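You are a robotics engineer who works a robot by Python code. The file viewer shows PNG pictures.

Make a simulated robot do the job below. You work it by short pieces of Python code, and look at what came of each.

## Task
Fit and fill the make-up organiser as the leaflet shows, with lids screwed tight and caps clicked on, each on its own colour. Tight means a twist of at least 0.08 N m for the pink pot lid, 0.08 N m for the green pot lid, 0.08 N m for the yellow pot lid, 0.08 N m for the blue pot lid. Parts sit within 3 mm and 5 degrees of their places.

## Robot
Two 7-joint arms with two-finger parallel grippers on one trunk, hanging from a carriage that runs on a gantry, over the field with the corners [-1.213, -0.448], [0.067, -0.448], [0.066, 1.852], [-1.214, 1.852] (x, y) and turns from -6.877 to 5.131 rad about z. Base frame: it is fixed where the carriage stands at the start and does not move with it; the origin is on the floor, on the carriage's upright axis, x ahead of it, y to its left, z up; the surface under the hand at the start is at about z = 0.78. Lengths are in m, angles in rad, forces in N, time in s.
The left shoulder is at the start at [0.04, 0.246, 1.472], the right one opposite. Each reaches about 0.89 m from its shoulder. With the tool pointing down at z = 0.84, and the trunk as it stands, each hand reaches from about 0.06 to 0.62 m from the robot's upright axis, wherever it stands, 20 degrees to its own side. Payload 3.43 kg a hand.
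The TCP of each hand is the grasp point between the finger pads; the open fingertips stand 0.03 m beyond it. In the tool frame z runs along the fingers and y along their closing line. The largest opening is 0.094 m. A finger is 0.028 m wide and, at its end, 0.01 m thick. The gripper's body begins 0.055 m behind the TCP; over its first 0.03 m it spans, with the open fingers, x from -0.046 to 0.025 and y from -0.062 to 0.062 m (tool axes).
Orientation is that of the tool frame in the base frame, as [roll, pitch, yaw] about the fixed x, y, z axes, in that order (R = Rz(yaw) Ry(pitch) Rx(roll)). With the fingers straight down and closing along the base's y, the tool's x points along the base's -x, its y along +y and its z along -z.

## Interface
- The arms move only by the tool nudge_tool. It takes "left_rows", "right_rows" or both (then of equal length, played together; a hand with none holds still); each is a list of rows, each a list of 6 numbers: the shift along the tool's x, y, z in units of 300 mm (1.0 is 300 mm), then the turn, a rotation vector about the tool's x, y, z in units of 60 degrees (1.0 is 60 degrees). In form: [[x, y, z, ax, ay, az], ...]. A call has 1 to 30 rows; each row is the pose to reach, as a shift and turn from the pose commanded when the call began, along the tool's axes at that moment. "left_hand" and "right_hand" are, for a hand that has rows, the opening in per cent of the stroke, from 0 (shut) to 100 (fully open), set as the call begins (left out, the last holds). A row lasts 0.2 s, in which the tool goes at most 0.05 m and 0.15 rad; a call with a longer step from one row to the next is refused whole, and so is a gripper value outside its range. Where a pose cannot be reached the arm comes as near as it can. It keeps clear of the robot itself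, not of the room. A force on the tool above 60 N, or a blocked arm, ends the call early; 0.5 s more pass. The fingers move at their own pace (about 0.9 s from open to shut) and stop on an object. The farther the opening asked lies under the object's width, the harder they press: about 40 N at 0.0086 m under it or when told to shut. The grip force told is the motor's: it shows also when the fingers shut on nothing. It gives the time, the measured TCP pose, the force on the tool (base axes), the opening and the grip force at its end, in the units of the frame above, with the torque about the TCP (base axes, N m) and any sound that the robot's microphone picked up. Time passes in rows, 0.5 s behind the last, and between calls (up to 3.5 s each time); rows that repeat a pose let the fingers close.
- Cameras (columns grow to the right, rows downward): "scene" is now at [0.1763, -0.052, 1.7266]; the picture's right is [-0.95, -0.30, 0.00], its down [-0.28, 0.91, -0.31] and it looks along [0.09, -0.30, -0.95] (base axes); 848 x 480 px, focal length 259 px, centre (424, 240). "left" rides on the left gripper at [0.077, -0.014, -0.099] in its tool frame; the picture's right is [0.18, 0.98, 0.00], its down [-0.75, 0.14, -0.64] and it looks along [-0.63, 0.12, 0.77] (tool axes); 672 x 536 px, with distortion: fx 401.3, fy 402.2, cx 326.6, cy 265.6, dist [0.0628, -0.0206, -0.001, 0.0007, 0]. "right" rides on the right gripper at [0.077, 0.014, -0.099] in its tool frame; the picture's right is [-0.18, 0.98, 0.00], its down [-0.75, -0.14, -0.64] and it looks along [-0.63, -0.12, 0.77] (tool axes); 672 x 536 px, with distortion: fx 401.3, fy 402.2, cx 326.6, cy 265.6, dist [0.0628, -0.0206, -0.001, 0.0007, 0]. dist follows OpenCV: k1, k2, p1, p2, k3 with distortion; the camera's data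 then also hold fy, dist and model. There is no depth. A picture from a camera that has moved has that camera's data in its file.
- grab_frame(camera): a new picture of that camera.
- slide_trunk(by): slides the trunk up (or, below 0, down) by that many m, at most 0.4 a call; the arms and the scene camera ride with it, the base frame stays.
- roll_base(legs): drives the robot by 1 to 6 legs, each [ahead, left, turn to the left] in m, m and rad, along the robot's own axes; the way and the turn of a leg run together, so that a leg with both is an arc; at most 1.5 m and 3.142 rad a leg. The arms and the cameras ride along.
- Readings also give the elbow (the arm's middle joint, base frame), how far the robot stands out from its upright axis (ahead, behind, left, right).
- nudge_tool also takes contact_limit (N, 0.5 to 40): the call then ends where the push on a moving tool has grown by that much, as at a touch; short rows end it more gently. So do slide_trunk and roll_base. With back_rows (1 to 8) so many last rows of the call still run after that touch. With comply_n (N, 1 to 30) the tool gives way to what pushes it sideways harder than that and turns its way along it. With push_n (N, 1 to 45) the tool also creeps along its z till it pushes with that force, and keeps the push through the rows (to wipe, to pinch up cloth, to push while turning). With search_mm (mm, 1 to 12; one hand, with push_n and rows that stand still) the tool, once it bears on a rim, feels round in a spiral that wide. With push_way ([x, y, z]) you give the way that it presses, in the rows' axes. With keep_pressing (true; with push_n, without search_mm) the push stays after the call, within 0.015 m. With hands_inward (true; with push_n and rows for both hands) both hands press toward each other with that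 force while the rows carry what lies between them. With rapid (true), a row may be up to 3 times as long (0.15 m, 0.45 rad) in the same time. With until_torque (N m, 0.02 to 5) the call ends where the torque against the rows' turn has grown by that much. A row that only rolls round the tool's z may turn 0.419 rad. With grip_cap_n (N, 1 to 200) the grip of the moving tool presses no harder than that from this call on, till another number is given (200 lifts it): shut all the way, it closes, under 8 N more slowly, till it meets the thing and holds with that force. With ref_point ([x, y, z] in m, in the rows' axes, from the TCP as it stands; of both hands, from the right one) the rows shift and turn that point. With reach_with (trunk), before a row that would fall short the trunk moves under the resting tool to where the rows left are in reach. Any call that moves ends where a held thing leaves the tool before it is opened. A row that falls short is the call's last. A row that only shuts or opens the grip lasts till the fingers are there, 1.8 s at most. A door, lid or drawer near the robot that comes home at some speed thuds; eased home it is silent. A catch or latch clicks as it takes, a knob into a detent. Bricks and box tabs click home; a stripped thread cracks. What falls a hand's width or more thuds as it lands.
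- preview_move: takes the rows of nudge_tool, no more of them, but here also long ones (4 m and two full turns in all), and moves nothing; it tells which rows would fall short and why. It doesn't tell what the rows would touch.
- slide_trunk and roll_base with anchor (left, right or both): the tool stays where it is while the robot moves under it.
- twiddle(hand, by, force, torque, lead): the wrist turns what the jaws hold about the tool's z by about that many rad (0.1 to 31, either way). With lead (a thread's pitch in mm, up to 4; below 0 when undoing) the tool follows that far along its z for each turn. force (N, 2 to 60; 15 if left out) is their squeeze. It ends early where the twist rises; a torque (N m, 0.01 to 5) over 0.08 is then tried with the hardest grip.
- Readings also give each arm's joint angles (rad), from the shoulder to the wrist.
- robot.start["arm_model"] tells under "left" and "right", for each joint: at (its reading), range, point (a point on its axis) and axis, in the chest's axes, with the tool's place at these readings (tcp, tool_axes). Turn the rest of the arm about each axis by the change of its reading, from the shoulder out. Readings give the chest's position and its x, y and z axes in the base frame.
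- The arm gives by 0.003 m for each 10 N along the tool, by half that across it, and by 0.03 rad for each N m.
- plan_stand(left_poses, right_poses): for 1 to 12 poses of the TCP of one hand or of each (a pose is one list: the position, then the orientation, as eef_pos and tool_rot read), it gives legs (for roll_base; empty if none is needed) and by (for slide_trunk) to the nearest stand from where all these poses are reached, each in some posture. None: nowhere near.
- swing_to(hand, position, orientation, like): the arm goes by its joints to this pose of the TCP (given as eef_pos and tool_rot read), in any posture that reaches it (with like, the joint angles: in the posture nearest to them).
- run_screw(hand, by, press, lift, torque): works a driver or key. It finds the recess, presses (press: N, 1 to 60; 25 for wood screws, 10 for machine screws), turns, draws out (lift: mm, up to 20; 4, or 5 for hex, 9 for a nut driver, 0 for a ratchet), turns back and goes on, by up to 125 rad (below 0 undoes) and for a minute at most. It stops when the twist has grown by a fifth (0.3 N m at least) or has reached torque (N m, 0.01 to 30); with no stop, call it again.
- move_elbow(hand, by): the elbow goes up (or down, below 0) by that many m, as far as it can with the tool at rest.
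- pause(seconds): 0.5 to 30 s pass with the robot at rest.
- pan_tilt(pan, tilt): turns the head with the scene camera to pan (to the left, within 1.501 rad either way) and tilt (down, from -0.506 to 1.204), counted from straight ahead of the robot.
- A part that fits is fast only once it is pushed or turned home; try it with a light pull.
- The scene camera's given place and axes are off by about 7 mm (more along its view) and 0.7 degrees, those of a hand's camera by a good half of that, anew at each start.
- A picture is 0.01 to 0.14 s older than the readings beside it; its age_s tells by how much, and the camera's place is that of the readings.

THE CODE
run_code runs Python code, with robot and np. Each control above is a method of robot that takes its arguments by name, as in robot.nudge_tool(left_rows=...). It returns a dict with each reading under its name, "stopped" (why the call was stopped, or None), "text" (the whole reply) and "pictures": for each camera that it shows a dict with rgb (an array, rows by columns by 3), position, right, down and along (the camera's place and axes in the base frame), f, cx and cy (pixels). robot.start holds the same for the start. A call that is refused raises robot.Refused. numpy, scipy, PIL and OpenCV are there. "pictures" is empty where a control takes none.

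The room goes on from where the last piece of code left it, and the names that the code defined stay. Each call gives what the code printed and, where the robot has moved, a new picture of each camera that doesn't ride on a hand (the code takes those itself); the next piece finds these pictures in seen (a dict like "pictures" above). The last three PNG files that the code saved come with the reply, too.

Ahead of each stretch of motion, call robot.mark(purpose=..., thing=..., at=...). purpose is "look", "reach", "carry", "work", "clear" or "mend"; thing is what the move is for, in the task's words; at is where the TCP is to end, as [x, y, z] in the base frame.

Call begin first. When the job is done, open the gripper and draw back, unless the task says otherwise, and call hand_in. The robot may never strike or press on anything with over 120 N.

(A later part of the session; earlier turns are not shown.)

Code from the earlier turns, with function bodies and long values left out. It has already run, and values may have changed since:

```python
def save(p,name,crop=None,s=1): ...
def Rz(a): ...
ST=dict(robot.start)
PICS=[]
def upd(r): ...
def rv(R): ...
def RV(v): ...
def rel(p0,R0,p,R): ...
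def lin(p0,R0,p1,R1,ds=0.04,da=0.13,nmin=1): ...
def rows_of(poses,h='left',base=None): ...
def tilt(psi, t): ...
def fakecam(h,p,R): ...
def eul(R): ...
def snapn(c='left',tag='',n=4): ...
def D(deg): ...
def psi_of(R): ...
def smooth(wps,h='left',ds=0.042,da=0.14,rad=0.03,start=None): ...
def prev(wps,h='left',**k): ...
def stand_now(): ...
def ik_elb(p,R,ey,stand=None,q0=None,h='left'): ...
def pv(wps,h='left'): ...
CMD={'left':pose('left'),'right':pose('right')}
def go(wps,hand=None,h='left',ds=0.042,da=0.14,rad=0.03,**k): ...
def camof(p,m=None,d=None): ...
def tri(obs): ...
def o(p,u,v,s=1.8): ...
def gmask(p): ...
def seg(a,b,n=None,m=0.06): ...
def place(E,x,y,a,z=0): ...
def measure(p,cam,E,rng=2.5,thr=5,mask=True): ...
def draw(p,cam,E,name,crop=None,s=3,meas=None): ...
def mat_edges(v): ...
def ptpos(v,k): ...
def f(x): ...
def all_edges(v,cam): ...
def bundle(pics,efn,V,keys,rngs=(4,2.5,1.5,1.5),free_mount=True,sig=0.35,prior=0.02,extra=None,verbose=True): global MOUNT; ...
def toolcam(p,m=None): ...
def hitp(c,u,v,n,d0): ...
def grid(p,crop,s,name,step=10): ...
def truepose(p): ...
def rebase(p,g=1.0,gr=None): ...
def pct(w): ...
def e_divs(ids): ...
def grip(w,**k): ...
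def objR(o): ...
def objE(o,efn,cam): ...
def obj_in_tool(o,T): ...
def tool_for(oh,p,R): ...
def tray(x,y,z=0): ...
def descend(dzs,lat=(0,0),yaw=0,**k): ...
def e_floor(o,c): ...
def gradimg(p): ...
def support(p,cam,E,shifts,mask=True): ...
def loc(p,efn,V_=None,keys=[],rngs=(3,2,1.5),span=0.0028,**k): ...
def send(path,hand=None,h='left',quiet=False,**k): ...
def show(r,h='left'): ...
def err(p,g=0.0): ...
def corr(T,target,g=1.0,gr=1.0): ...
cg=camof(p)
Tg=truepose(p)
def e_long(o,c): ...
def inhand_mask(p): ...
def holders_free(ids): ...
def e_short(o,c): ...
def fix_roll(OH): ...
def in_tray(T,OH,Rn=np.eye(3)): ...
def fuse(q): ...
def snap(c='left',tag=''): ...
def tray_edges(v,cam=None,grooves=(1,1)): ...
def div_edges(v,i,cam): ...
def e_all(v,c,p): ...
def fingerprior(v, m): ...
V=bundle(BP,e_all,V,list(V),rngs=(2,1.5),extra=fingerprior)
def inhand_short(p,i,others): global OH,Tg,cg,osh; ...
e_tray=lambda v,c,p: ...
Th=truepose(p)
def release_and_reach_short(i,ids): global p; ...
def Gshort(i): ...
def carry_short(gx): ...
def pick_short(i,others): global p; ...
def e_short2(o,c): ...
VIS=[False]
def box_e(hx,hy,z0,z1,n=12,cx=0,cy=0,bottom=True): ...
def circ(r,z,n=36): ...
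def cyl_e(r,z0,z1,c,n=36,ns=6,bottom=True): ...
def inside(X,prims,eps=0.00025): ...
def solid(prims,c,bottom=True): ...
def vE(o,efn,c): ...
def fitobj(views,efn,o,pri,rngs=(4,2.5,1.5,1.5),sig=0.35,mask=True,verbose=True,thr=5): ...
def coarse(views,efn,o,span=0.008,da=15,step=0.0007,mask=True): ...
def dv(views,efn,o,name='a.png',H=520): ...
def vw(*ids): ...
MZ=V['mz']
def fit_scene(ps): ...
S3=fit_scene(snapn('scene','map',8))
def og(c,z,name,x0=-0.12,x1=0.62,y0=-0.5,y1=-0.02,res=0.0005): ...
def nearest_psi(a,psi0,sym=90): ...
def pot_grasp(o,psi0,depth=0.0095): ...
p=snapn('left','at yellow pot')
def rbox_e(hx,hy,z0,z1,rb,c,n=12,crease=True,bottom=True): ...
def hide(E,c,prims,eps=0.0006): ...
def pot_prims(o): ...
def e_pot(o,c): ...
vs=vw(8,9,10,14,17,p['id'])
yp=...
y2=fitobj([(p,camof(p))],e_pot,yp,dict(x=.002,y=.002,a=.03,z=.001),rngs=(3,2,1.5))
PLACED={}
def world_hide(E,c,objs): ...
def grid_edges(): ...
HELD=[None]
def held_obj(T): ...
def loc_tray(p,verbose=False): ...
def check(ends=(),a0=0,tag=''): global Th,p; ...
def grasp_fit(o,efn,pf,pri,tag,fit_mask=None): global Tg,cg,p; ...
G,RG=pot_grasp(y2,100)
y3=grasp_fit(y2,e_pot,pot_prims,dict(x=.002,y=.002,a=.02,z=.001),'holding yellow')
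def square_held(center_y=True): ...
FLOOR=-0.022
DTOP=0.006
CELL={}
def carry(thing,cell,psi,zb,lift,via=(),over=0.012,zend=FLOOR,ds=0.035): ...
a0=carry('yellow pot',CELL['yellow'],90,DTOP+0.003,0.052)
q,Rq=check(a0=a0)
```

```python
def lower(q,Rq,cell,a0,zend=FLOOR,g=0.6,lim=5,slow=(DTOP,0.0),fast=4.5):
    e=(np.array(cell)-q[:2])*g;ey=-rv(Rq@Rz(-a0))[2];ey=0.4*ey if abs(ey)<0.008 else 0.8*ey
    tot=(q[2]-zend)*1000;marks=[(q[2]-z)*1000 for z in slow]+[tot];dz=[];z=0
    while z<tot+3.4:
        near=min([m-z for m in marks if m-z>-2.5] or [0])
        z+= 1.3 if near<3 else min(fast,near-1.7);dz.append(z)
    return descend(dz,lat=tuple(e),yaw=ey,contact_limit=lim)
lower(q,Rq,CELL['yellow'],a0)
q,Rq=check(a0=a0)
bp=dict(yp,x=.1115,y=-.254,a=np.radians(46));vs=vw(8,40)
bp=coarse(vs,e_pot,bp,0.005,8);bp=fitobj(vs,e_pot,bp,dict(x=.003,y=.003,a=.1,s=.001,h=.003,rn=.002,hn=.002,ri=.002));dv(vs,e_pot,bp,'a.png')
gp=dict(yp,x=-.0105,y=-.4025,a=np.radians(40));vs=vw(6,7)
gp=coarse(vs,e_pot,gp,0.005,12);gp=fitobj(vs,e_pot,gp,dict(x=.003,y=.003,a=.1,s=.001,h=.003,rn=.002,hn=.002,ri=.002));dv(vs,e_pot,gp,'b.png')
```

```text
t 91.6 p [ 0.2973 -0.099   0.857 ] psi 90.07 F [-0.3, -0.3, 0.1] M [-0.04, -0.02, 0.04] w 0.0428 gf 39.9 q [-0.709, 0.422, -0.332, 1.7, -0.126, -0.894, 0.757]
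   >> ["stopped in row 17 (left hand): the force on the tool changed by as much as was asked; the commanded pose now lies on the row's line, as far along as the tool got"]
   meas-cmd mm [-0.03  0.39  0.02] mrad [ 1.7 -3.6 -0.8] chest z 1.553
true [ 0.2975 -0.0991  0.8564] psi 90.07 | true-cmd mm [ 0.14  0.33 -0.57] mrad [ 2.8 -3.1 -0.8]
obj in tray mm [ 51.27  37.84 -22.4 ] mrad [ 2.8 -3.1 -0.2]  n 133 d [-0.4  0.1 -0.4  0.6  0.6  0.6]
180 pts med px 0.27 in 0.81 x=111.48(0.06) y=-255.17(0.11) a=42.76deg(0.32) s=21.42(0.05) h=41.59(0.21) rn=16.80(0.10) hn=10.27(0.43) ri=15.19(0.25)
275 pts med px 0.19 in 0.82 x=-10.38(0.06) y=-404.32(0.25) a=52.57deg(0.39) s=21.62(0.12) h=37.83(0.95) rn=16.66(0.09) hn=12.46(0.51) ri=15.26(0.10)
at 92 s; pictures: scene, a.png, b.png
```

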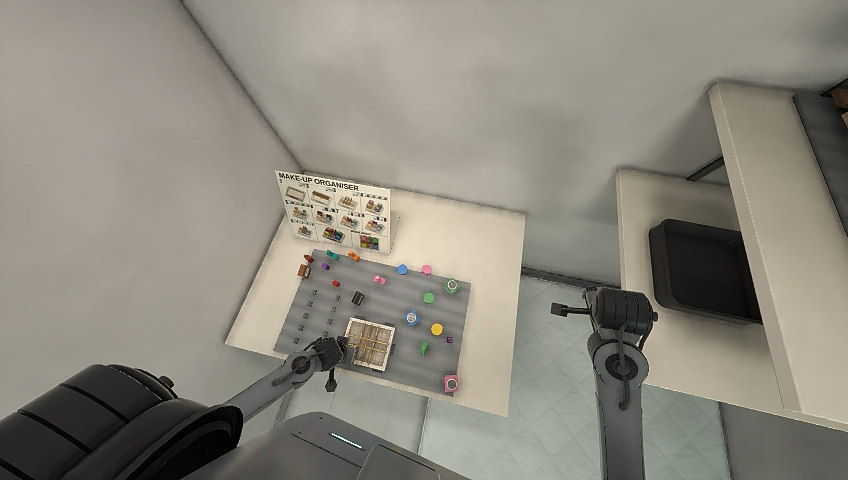

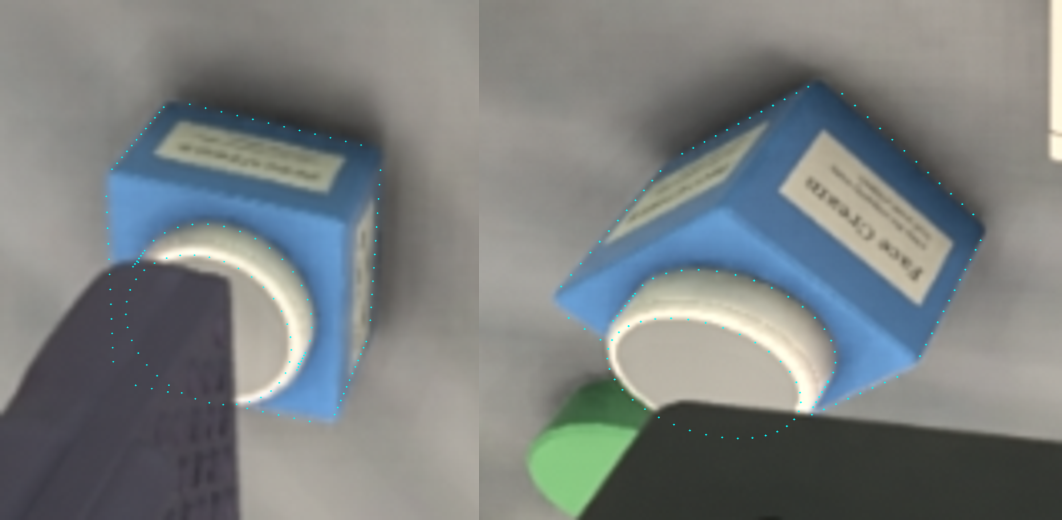

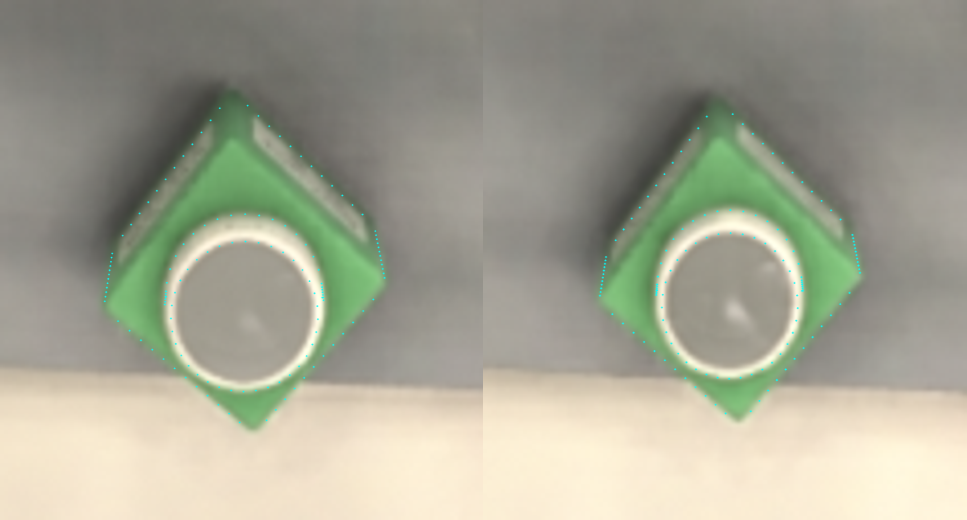

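```python
def put_record(name):
    ob,pf=held_obj(Th);PLACED[name]=(ob,pf);HELD[0]=None
def pvc(wps):
    t=robot.preview_move(left_rows=rows_of([(np.array(p,float),R) for p,R in wps],'left',CMD['left']))['text'];print(t)
POT=dict(s=.0217,h=.0404,rn=.0167,hn=.0108,ri=.015)
bp.update(POT);gp.update(POT)
c,Rc=CMD['left']
G,RG=pot_grasp(bp,120);Gg,RGg=pot_grasp(gp,60)
up_=np.array([0,0,.06])
pvc([(c+up_,Rc),(G+up_,RG),(G,RG),(G+up_,RG),(tray(-.051,.038,.09),D(90)),(tray(-.051,.038,.04),D(90))])
pvc([(c+up_,Rc),(Gg+up_,RGg),(Gg,RGg)])
pvc([(c+up_,Rc),((-.07,-.075,.92),D(100)),((-.07,-.075,.847),D(100))])
```

```text
every row is in reach
every row is in reach
every row is in reach
at 92 s; pictures: scene
```

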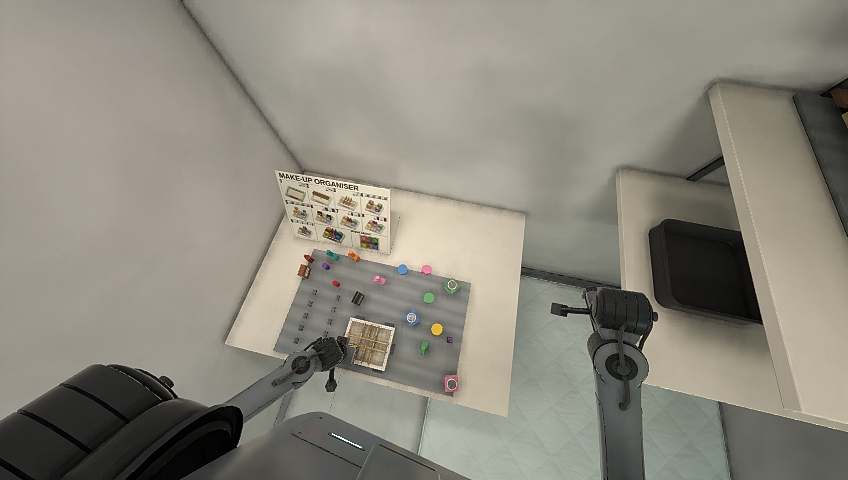

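```python
def release(name,thing,w):
    put_record(name);c,Rc=CMD['left']
    robot.mark(purpose='clear',thing=thing,at=(c+[0,0,0.04]).tolist())
    return grip(w,quiet=True)
def reach(thing,G,RG,w,lift=0.045,pre=0.016,via=(),top=None):
    c,Rc=CMD['left'];robot.mark(purpose='reach',thing=thing,at=np.array(G).tolist())
    top=top or max(c[2]+lift,G[2]+pre+0.03)
    return go([(np.r_[c[:2],top],Rc)]+list(via)+[(np.r_[G[:2],top],RG),(G+[0,0,pre],RG)],hand=None if w is None else pct(w),ds=0.04,rad=0.016)
def look(o,efn,pri,tag,span=0.004,da=0,crop=(100,0,572,380)):
    global p
    p=snapn('left',tag);p['d']=np.zeros(6);err(p,0.25);v=[(p,camof(p))]
    if span: o=coarse(v,efn,o,span,da)
    o=fitobj(v,efn,o,pri,rngs=(4,3,2,1.5));draw(p,camof(p),vE(o,efn,camof(p)),'a.png',crop,3);return o
release('yellow','yellow pot',0.058)
reach('blue pot',G,RG,None)
b2=look(bp,e_pot,dict(x=.002,y=.002,a=.05,z=.0006),'at blue pot')
```

```text
t 94.8 p [ 0.1102 -0.2548  0.8632] psi 132.75 F [-0.3, 0.1, -0.6] M [0.0, -0.03, -0.03] w 0.058 gf 0.1 q [-0.243, 0.005, -0.49, 1.403, 0.288, -1.176, 1.093]
   meas-cmd mm [-1.28  0.37 -0.25] mrad [ 2.4 -2.6 -0.1] chest z 1.5531
true [ 0.1102 -0.255   0.8625] psi 132.70 | true-cmd mm [-1.32  0.17 -0.92] mrad [ 3.3 -3.2 -1. ]
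131 pts med px 0.41 in 0.73 x=110.97(0.09) y=-254.02(0.07) a=43.62deg(0.25) z=787.53(0.21)
at 95 s; pictures: scene, a.png
```

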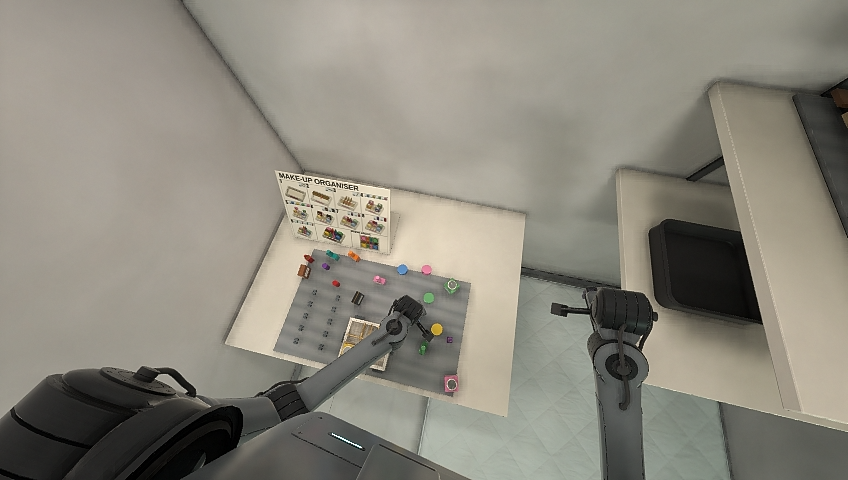

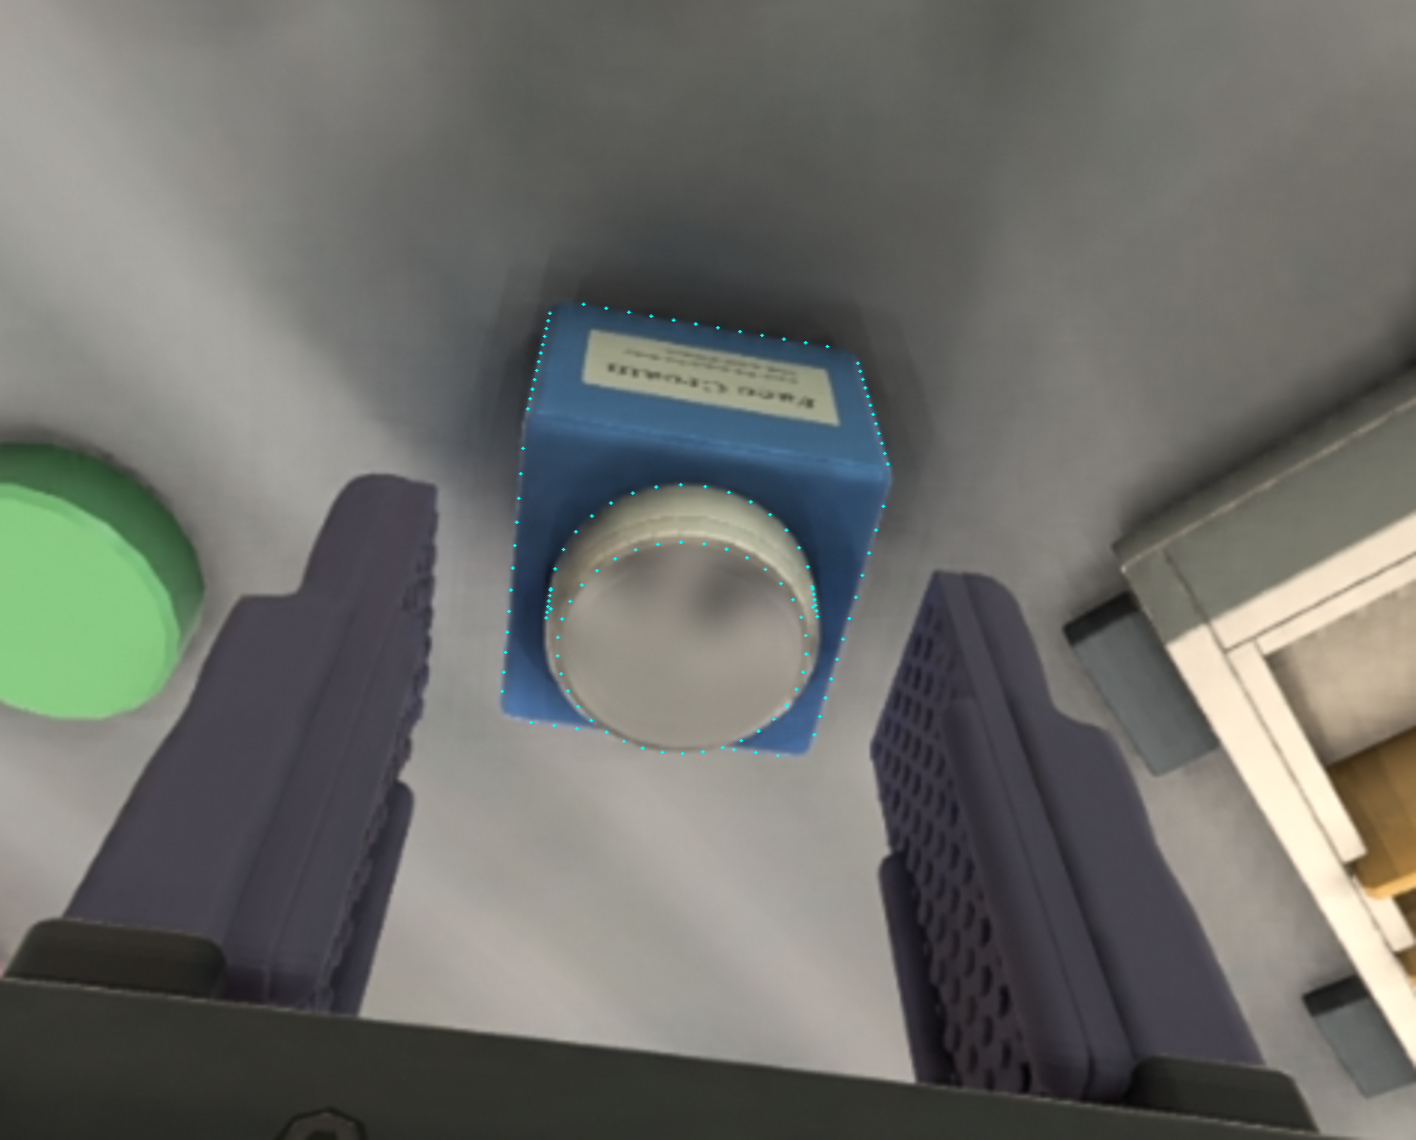

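```python
def take_pot(o,psi0,name):
    G,RG=pot_grasp(o,psi0,0.0105)
    send(lin(*CMD['left'],*corr(truepose(p),(G,RG),0.7,0.6),ds=0.009),quiet=True)
    grip(0)
    assert 0.041<ST['left_grip_width']<0.045
    o3=grasp_fit(o,e_pot,pot_prims,dict(x=.002,y=.002,a=.02,z=.001),'holding '+name);square_held()
take_pot(b2,130,'blue')
a0=carry('blue pot',CELL['blue'],90,DTOP+0.003,0.052)
q,Rq=check(a0=a0);print(np.array(CELL['blue'])*1000)
draw(p,camof(p),p['E'],'a.png',(0,0,672,380),2,p['meas']);
```

```text
t 96.8 p [ 0.1107 -0.2549  0.8461] psi 133.27 F [-0.7, 0.0, 0.1] M [0.02, -0.02, -0.03] w 0.0429 gf 39.8 q [-0.229, -0.003, -0.469, 1.34, 0.234, -1.126, 1.136]
   meas-cmd mm [-1.02 -0.46 -1.52] mrad [ 3.7  3.5 -0.5] chest z 1.5537
116 pts med px 0.49 in 0.54 x=111.45(0.10) y=-254.42(0.07) a=43.75deg(0.26) z=787.26(0.22)
in hand [ 0.48 -0.13 58.95] tool yaw vs obj 89.54
t 99.0 p [ 0.1967 -0.1009  0.8836] psi 90.18 F [0.4, -0.1, -1.2] M [-0.01, -0.02, -0.03] w 0.0429 gf 39.8 q [-0.557, 0.431, -0.681, 1.768, 0.115, -1.082, 0.819]
   meas-cmd mm [ 1.27 -1.32 -1.82] mrad [ 1.7 -2.6  1.7] chest z 1.5537
true [ 0.1963 -0.0998  0.8846] psi 90.09 | true-cmd mm [ 0.82 -0.26 -0.83] mrad [ 0.3 -2.8  0.1]
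obj in tray mm [-49.92  37.66   8.17] mrad [ 0.3 -2.8  0.1]  n 144 d [-0.4  0.8  0.6 -0.2 -0.8  0.1]
[-50.9  37.9]
at 99 s; pictures: scene, a.png
```

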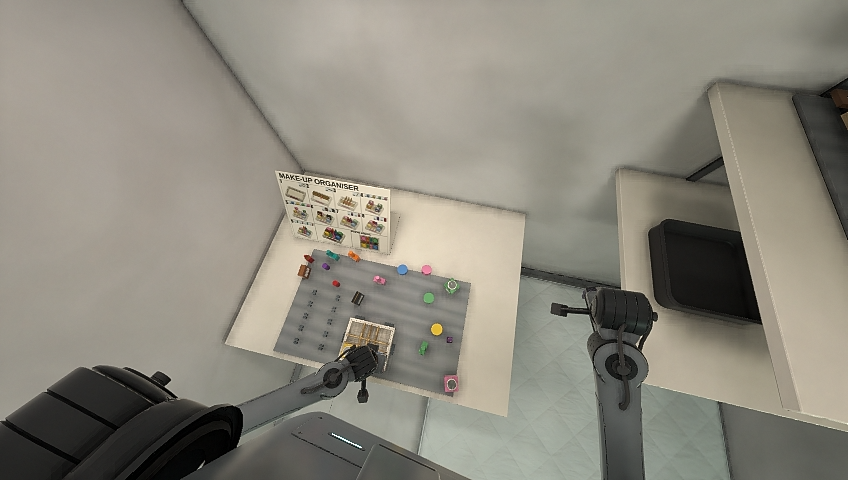

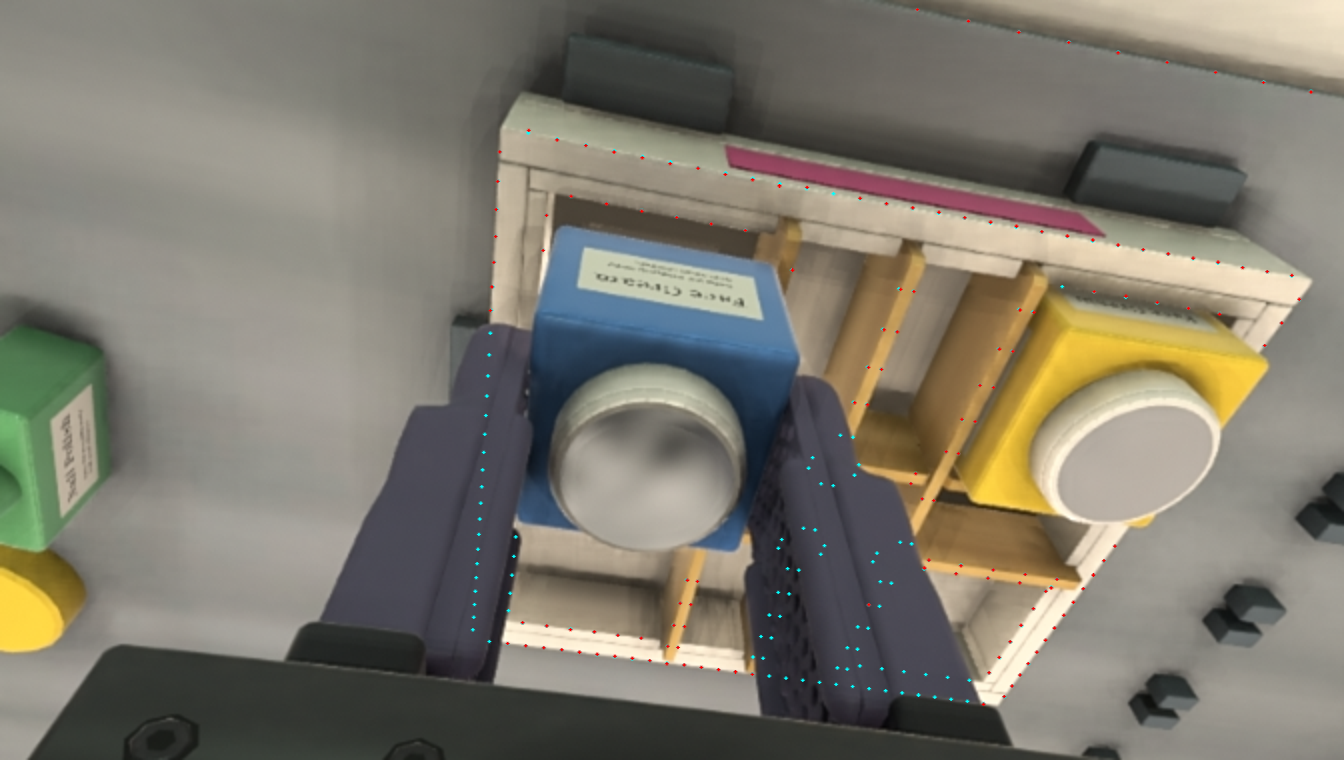

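```python
lower(q,Rq,CELL['blue'],a0)
q,Rq=check(a0=a0)
assert abs(q[2]-FLOOR)<0.0012
pp=dict(POT,x=-.068,y=-.079,z=MZ,a=np.radians(15))
pp=fitobj([(S3,S3)],e_pot,pp,dict(x=.003,y=.003,a=.1),rngs=(1.5,1),mask=False)
G,RG=pot_grasp(pp,100)
release('blue','blue pot',0.060)
reach('pink pot',G,RG,None,pre=0.024)
p2=look(pp,e_pot,dict(x=.002,y=.002,a=.05,z=.0006),'at pink pot',0.006,7.5)
```

```text
t 102.9 p [ 0.1933 -0.0991  0.8563] psi 90.18 F [0.0, 1.0, 1.5] M [0.0, -0.05, 0.04] w 0.0429 gf 39.7 q [-0.515, 0.398, -0.695, 1.651, 0.101, -1.018, 0.834]
   >> ["stopped in row 17 (left hand): the force on the tool changed by as much as was asked; the commanded pose now lies on the row's line, as far along as the tool got"]
   meas-cmd mm [-1.54  0.33 -0.09] mrad [-1.3 -1.6  1.7] chest z 1.5531
true [ 0.1948 -0.0991  0.8551] psi 90.20 | true-cmd mm [-0.01  0.29 -1.33] mrad [-1.  -2.9  2. ]
obj in tray mm [-51.33  38.27 -21.36] mrad [-1.  -2.9  1.9]  n 118 d [ 0.5  0.  -1.4  0.1 -0.4  0.3]
140 pts med px 0.26 in 0.82 x=-69.85(0.33) y=-78.93(0.32) a=13.48deg(1.67)
t 106.2 p [-0.0706 -0.0783  0.8695] psi 103.59 F [-0.9, 0.5, -0.4] M [-0.02, -0.02, -0.01] w 0.0598 gf 0.1 q [-0.183, -0.133, -1.169, 1.14, 0.543, -1.133, 1.033]
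   meas-cmd mm [-0.75  0.63 -1.95] mrad [-2.1  0.1  2. ] chest z 1.5532
true [-0.0701 -0.0783  0.8691] psi 103.59 | true-cmd mm [-0.23  0.67 -2.34] mrad [-1.  -0.3  2. ]
128 pts med px 0.28 in 0.80 x=-68.93(0.06) y=-78.05(0.09) a=14.32deg(0.21) z=787.46(0.21)
at 106 s; pictures: scene, a.png
```

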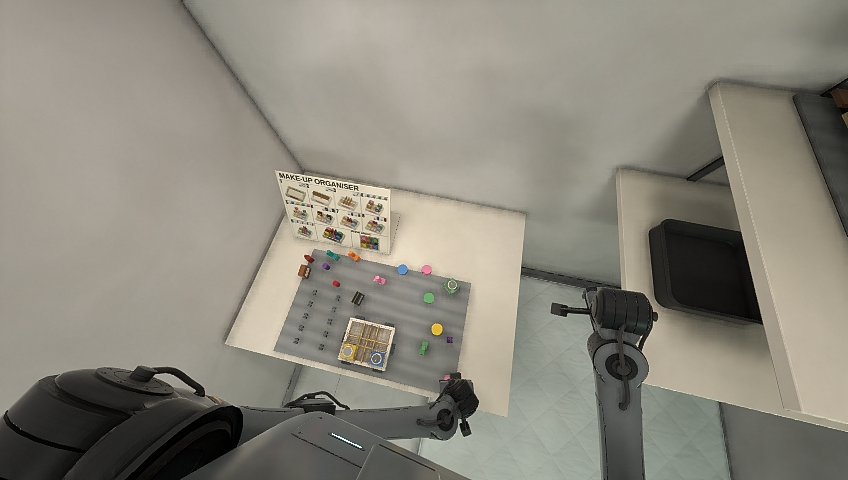

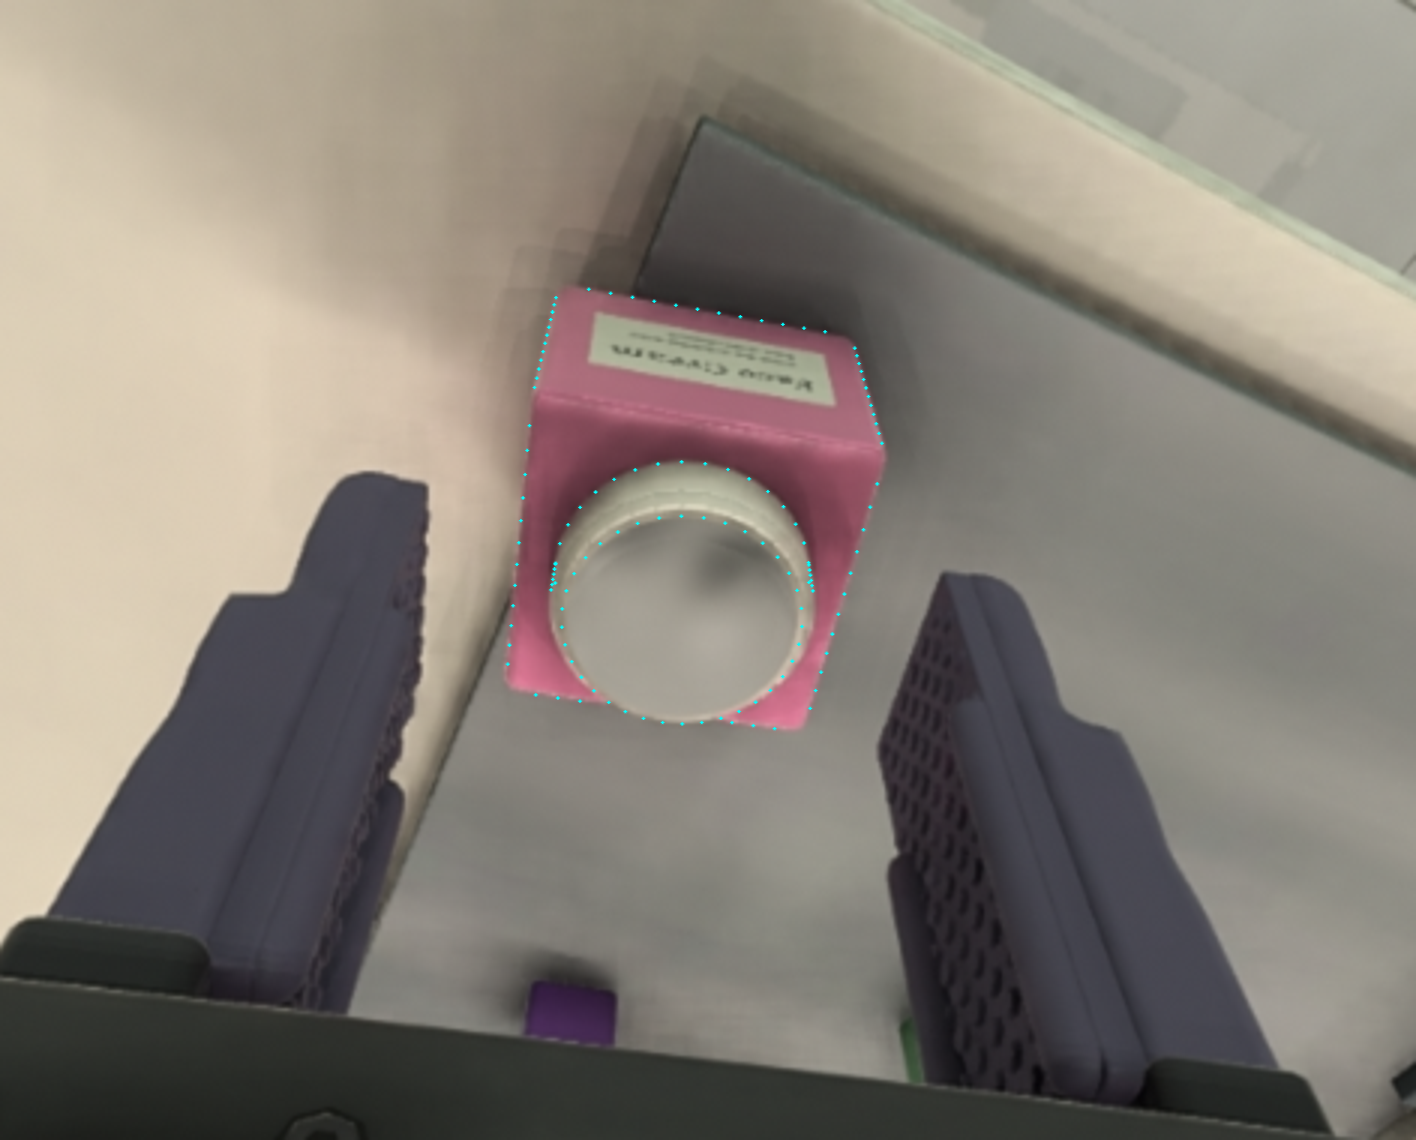

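```python
def take_pot(o,psi0,name):
    G,RG=pot_grasp(o,psi0,0.0092)
    send(lin(*CMD['left'],*corr(truepose(p),(G,RG),0.7,0.6),ds=0.012),quiet=True)
    grip(0)
    assert 0.041<ST['left_grip_width']<0.045
    o3=grasp_fit(o,e_pot,pot_prims,dict(x=.002,y=.002,a=.02,z=.001),'holding '+name);square_held()
take_pot(p2,100,'pink')
a0=carry('pink pot',CELL['pink'],90,DTOP+0.003,0.076)
q,Rq=check(a0=a0);print(np.array(CELL['pink'])*1000)
draw(p,camof(p),p['E'],'a.png',(0,0,672,380),2,p['meas']);
```

```text
t 108.2 p [-0.0682 -0.0783  0.8489] psi 104.05 F [-0.3, 0.4, 0.2] M [-0.01, 0.01, -0.01] w 0.043 gf 40.1 q [-0.161, -0.148, -1.155, 1.047, 0.452, -1.077, 1.126]
   meas-cmd mm [ 0.9   0.31 -1.01] mrad [-0.7 -2.9  1.8] chest z 1.5537
104 pts med px 0.33 in 0.64 x=-67.73(0.08) y=-78.79(0.11) a=15.44deg(0.26) z=787.27(0.21)
in hand [-0.1   0.09 61.64] tool yaw vs obj 88.6
t 111.6 p [ 0.2983 -0.1744  0.8865] psi 90.18 F [0.5, -0.1, -0.4] M [-0.01, 0.0, 0.0] w 0.043 gf 39.7 q [-0.639, 0.253, -0.094, 1.763, -0.295, -1.075, 0.625]
   meas-cmd mm [ 0.76  0.12 -1.62] mrad [-2.2 -4.6  1.7] chest z 1.5528
true [ 0.2989 -0.1743  0.8868] psi 90.10 | true-cmd mm [ 1.34  0.19 -1.32] mrad [-1.7 -4.6  0.2]
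obj in tray mm [ 52.82 -38.12   7.68] mrad [-1.7 -4.6  0.2]  n 109 d [ 0.2 -0.2  0.3  0.3 -0.  -0.6]
[ 51.2 -38.2]
at 112 s; pictures: scene, a.png
```

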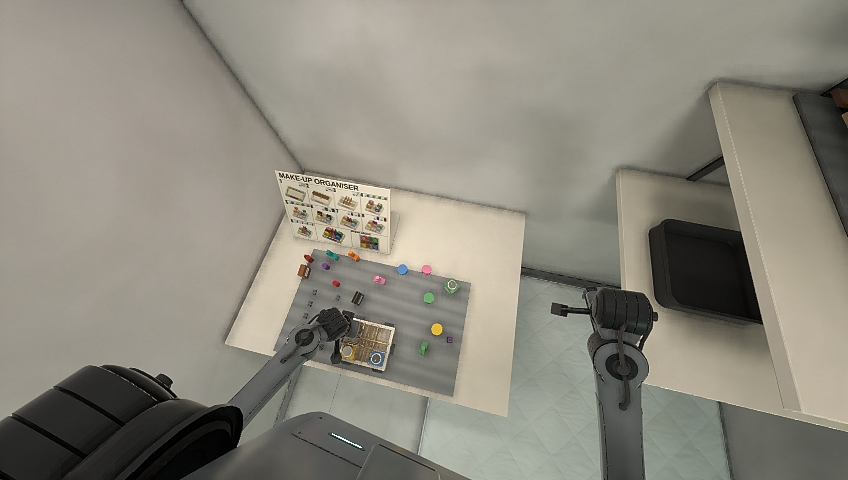

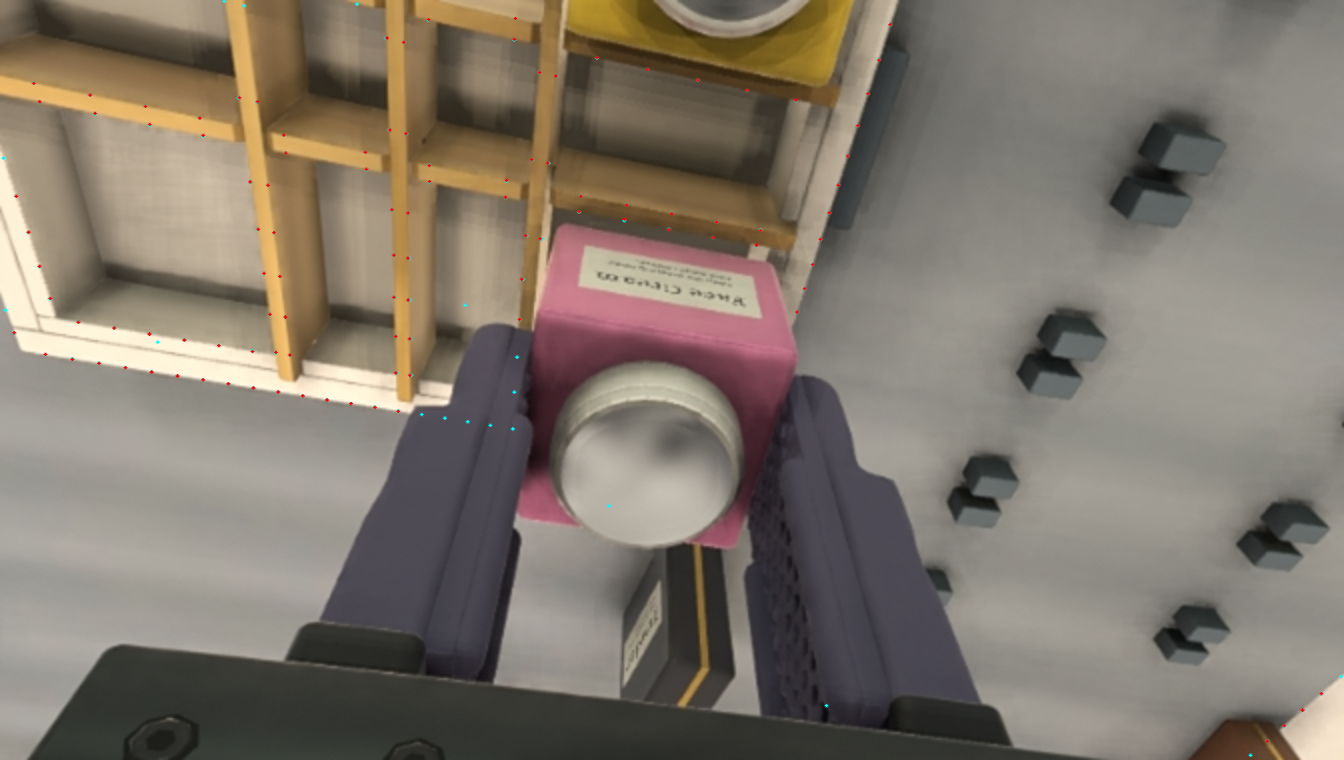

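```python
lower(q,Rq,CELL['pink'],a0,g=0.8)
q,Rq=check(a0=a0)
c,Rc=CMD['left']
for ps in (50,140):
    G,RG=pot_grasp(gp,ps);pvc([(c+[0,0,.045],Rc),(np.r_[G[:2],.9],RG),(G,RG),(G+[0,0,.07],RG)])
    print(ik_elb(G,RG,0.22,q0=[0.5,0,-0.9,0.8,-0.5,-1,0.5]))
```

```text
t 115.1 p [ 0.2955 -0.1746  0.8566] psi 90.18 F [0.3, -0.3, -0.1] M [0.0, 0.02, 0.0] w 0.043 gf 39.7 q [-0.586, 0.258, -0.143, 1.644, -0.241, -1.007, 0.604]
   >> ["stopped in row 15 (left hand): the force on the tool changed by as much as was asked; the commanded pose now lies on the row's line, as far along as the tool got"]
   meas-cmd mm [-0.74 -0.01 -0.01] mrad [-2.2 -2.6  1.8] chest z 1.5528
true [ 0.2966 -0.1748  0.8568] psi 90.14 | true-cmd mm [ 0.41 -0.21  0.17] mrad [-1.1 -4.2  1. ]
obj in tray mm [ 50.57 -38.54 -22.34] mrad [-1.1 -4.2  0.9]  n 97 d [ 0.5 -0.6 -0.6  0.3 -0.4 -0. ]
every row is in reach
(array([ 0.507 , -0.2356, -0.6774,  0.3813, -0.2371, -0.9041,  0.3664]), np.float64(0.0005683403233873528), array([ 0.219 ,  0.148 , -0.2721]))
every row is in reach
(array([ 0.5073, -0.2361, -0.6764,  0.3803, -0.2361, -0.9039,  1.9356]), np.float64(0.0005713909308543551), array([ 0.2191,  0.1479, -0.272 ]))
at 115 s; pictures: scene
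```

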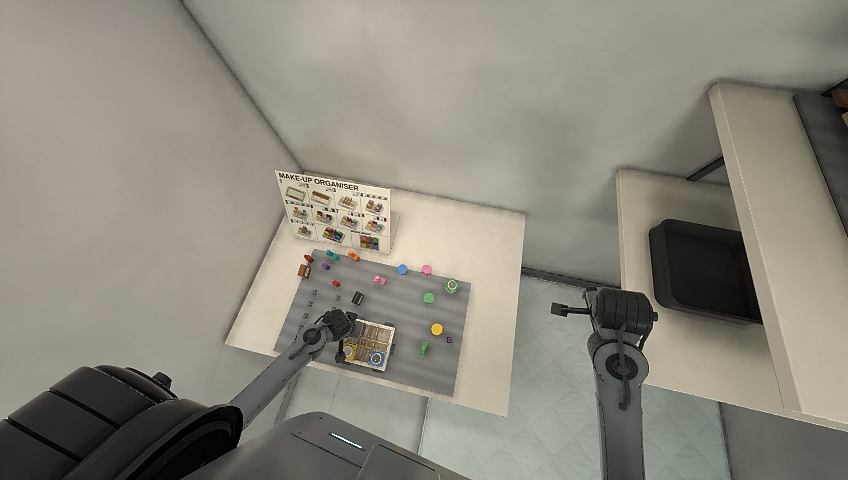

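```python
G,RG=pot_grasp(gp,50)
release('pink','pink pot',0.060)
reach('green pot',G,RG,None,pre=0.022,top=0.905)
g2=look(gp,e_pot,dict(x=.002,y=.002,a=.05,z=.0006),'at green pot',0.005,7.5,crop=(0,0,672,380))
```

```text
t 119.0 p [-0.0132 -0.4049  0.8704] psi 52.71 F [0.3, 0.4, 0.5] M [-0.01, -0.01, -0.06] w 0.0596 gf 0.0 q [0.405, -0.175, -0.639, 0.653, -0.227, -1.072, 0.332]
   meas-cmd mm [-2.82 -0.58  0.95] mrad [ 1.2 -1.7  2.5] chest z 1.5528
true [-0.0121 -0.4048  0.8706] psi 52.64 | true-cmd mm [-1.68 -0.43  1.19] mrad [ 1.  -1.5  1.2]
130 pts med px 0.28 in 0.72 x=-10.99(0.07) y=-403.11(0.10) a=53.11deg(0.24) z=788.06(0.24)
at 119 s; pictures: scene
```

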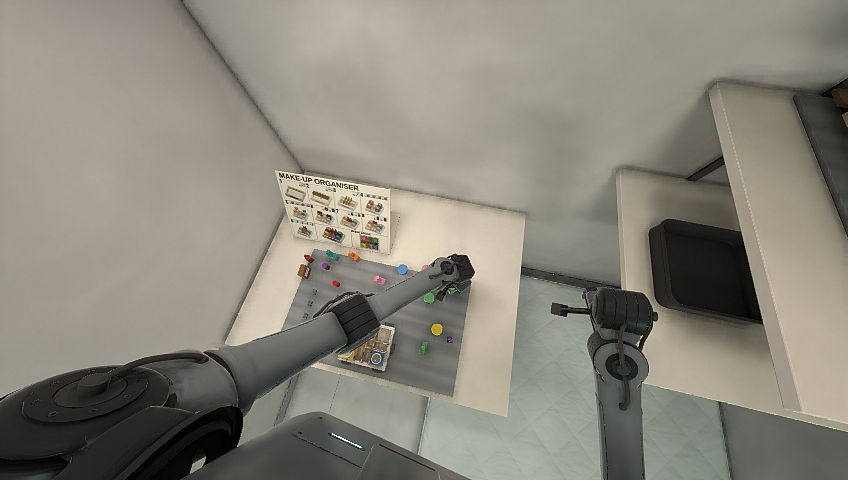

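```python
pGp=p
take_pot(g2,50,'green')
a0=carry('green pot',CELL['green'],90,DTOP+0.003,0.058)
q,Rq=check(a0=a0);print(np.array(CELL['green'])*1000)
draw(p,camof(p),p['E'],'a.png',(0,0,672,380),2,p['meas']);save(pGp,'b.png',(0,0,672,380),2)
```

```text
t 121.0 p [-0.0103 -0.4033  0.8485] psi 52.71 F [0.2, 0.6, 0.3] M [-0.03, -0.02, -0.01] w 0.0426 gf 40.0 q [0.478, -0.234, -0.635, 0.424, -0.185, -0.935, 0.293]
   meas-cmd mm [-0.25 -0.02  0.63] mrad [ 0.7 -0.1 -2.8] chest z 1.5528
89 pts med px 0.33 in 0.73 x=-10.18(0.09) y=-402.66(0.16) a=53.04deg(0.32) z=788.84(0.31)
in hand [-0.08 -0.37 59.87] tool yaw vs obj -0.38
t 123.9 p [ 0.1966 -0.175   0.8866] psi 89.95 F [-0.1, 0.9, -1.3] M [-0.03, -0.06, -0.01] w 0.0426 gf 40.4 q [-0.471, 0.337, -0.501, 1.726, -0.103, -1.15, 0.822]
   meas-cmd mm [ 0.94 -0.14  0.25] mrad [-3.   2.6 -2.3] chest z 1.5531
true [ 0.1975 -0.1755  0.8867] psi 89.95 | true-cmd mm [ 1.87 -0.63  0.31] mrad [-3.4  3.2 -2.4]
obj in tray mm [-49.22 -39.04   9.32] mrad [-3.4  3.2 -2.4]  n 104 d [-0.  -1.   0.7 -0.3 -0.7  0.1]
[-50.9 -38.2]
at 124 s; pictures: scene, a.png, b.png
```

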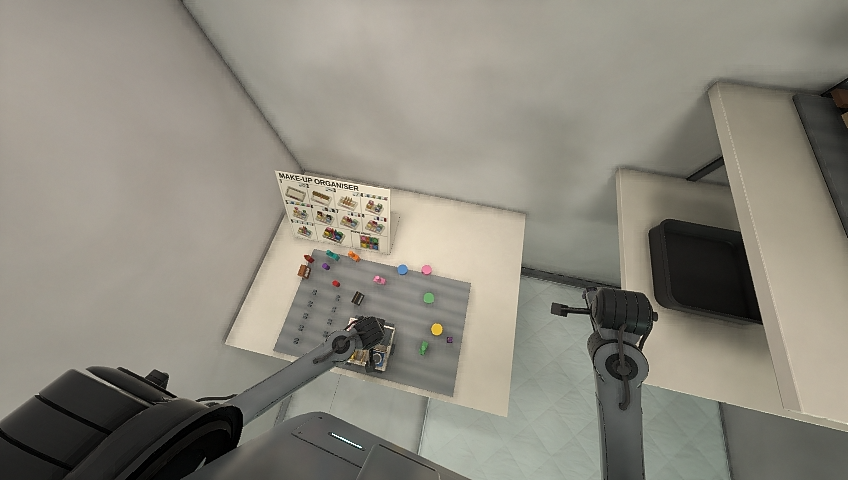

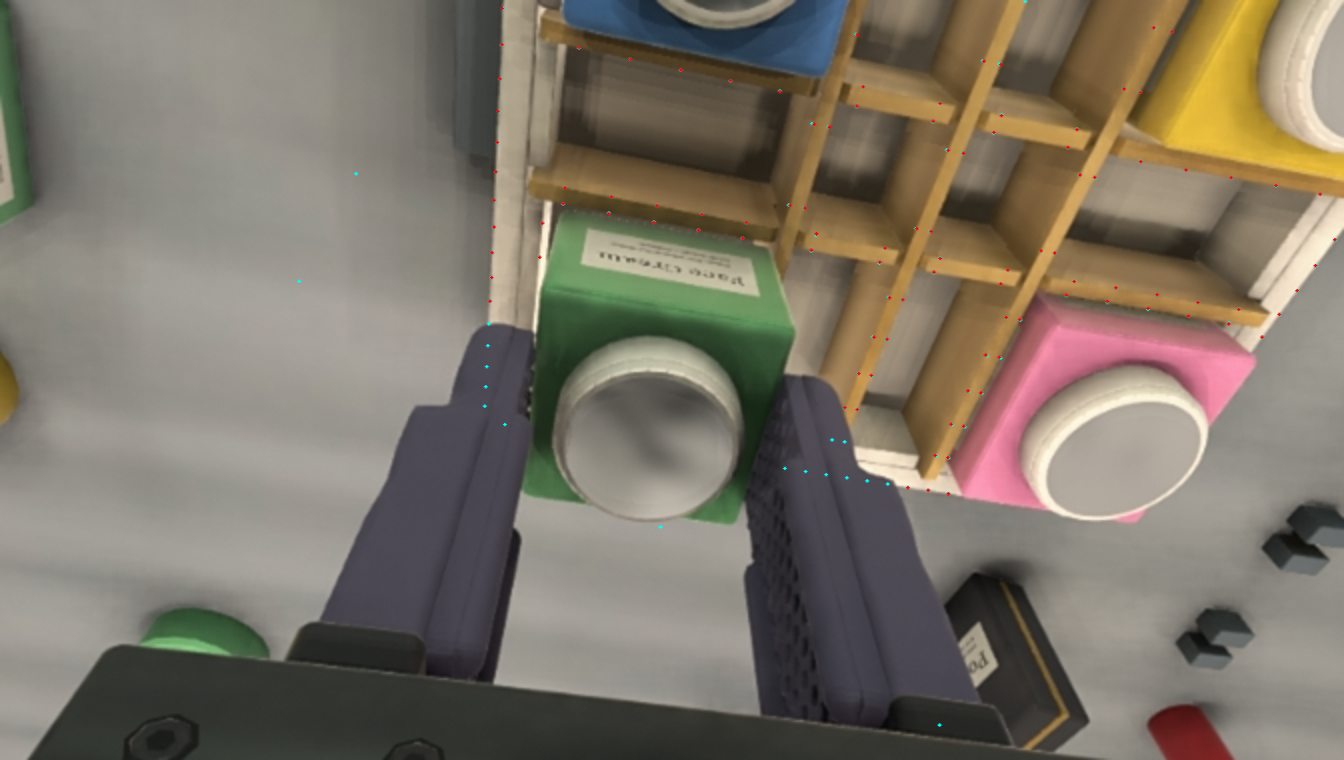

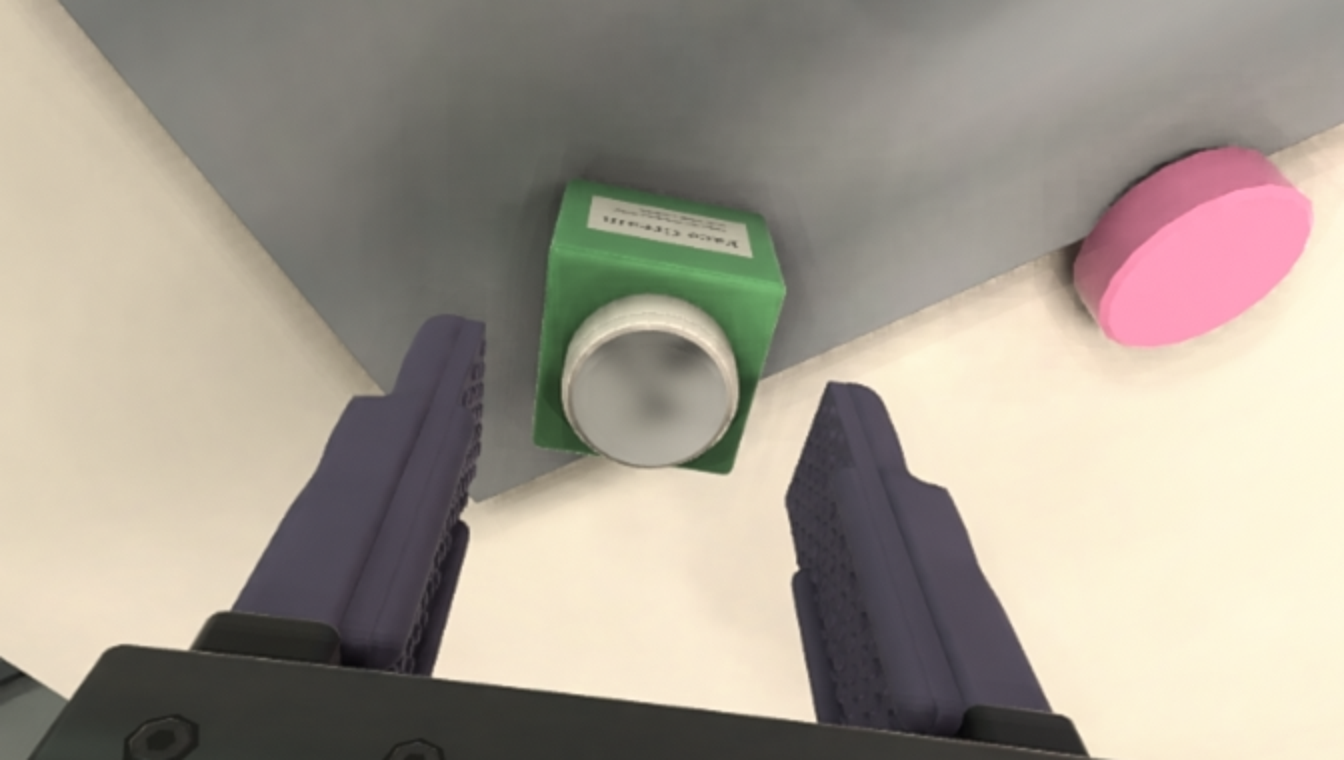

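```python
def refit_held(efn,pri,span=0.004):
    ob,pf,oh=HELD[0];v=[(p,cg)]
    o2=coarse(v,efn,ob,span,0) if span else ob
    o2=fitobj(v,efn,o2,pri,rngs=(4,3,2,1.5));OH=obj_in_tool(o2,Tg);print('in hand',(OH[0]*1000).round(2),'was',(oh[0]*1000).round(2));return o2,OH
o2,OH=refit_held(e_pot,dict(x=.003,y=.003,a=.01,z=.003,rx=.02,ry=.02))
dv([(PICS[-2],cg),(p,cg)],e_pot,o2,'a.png',650);print(PICS[-2]['tag'])
```

```text
63 pts med px 0.26 in 0.68 x=-9.58(0.17) y=-402.07(0.21) a=52.88deg(0.36) z=789.63(0.57) rx=24.84(4.14) ry=-20.80(4.14)
in hand [ 0.75 -0.25 59.07] was [-0.08 -0.18 59.87]
holding green
at 124 s; pictures: a.png
```

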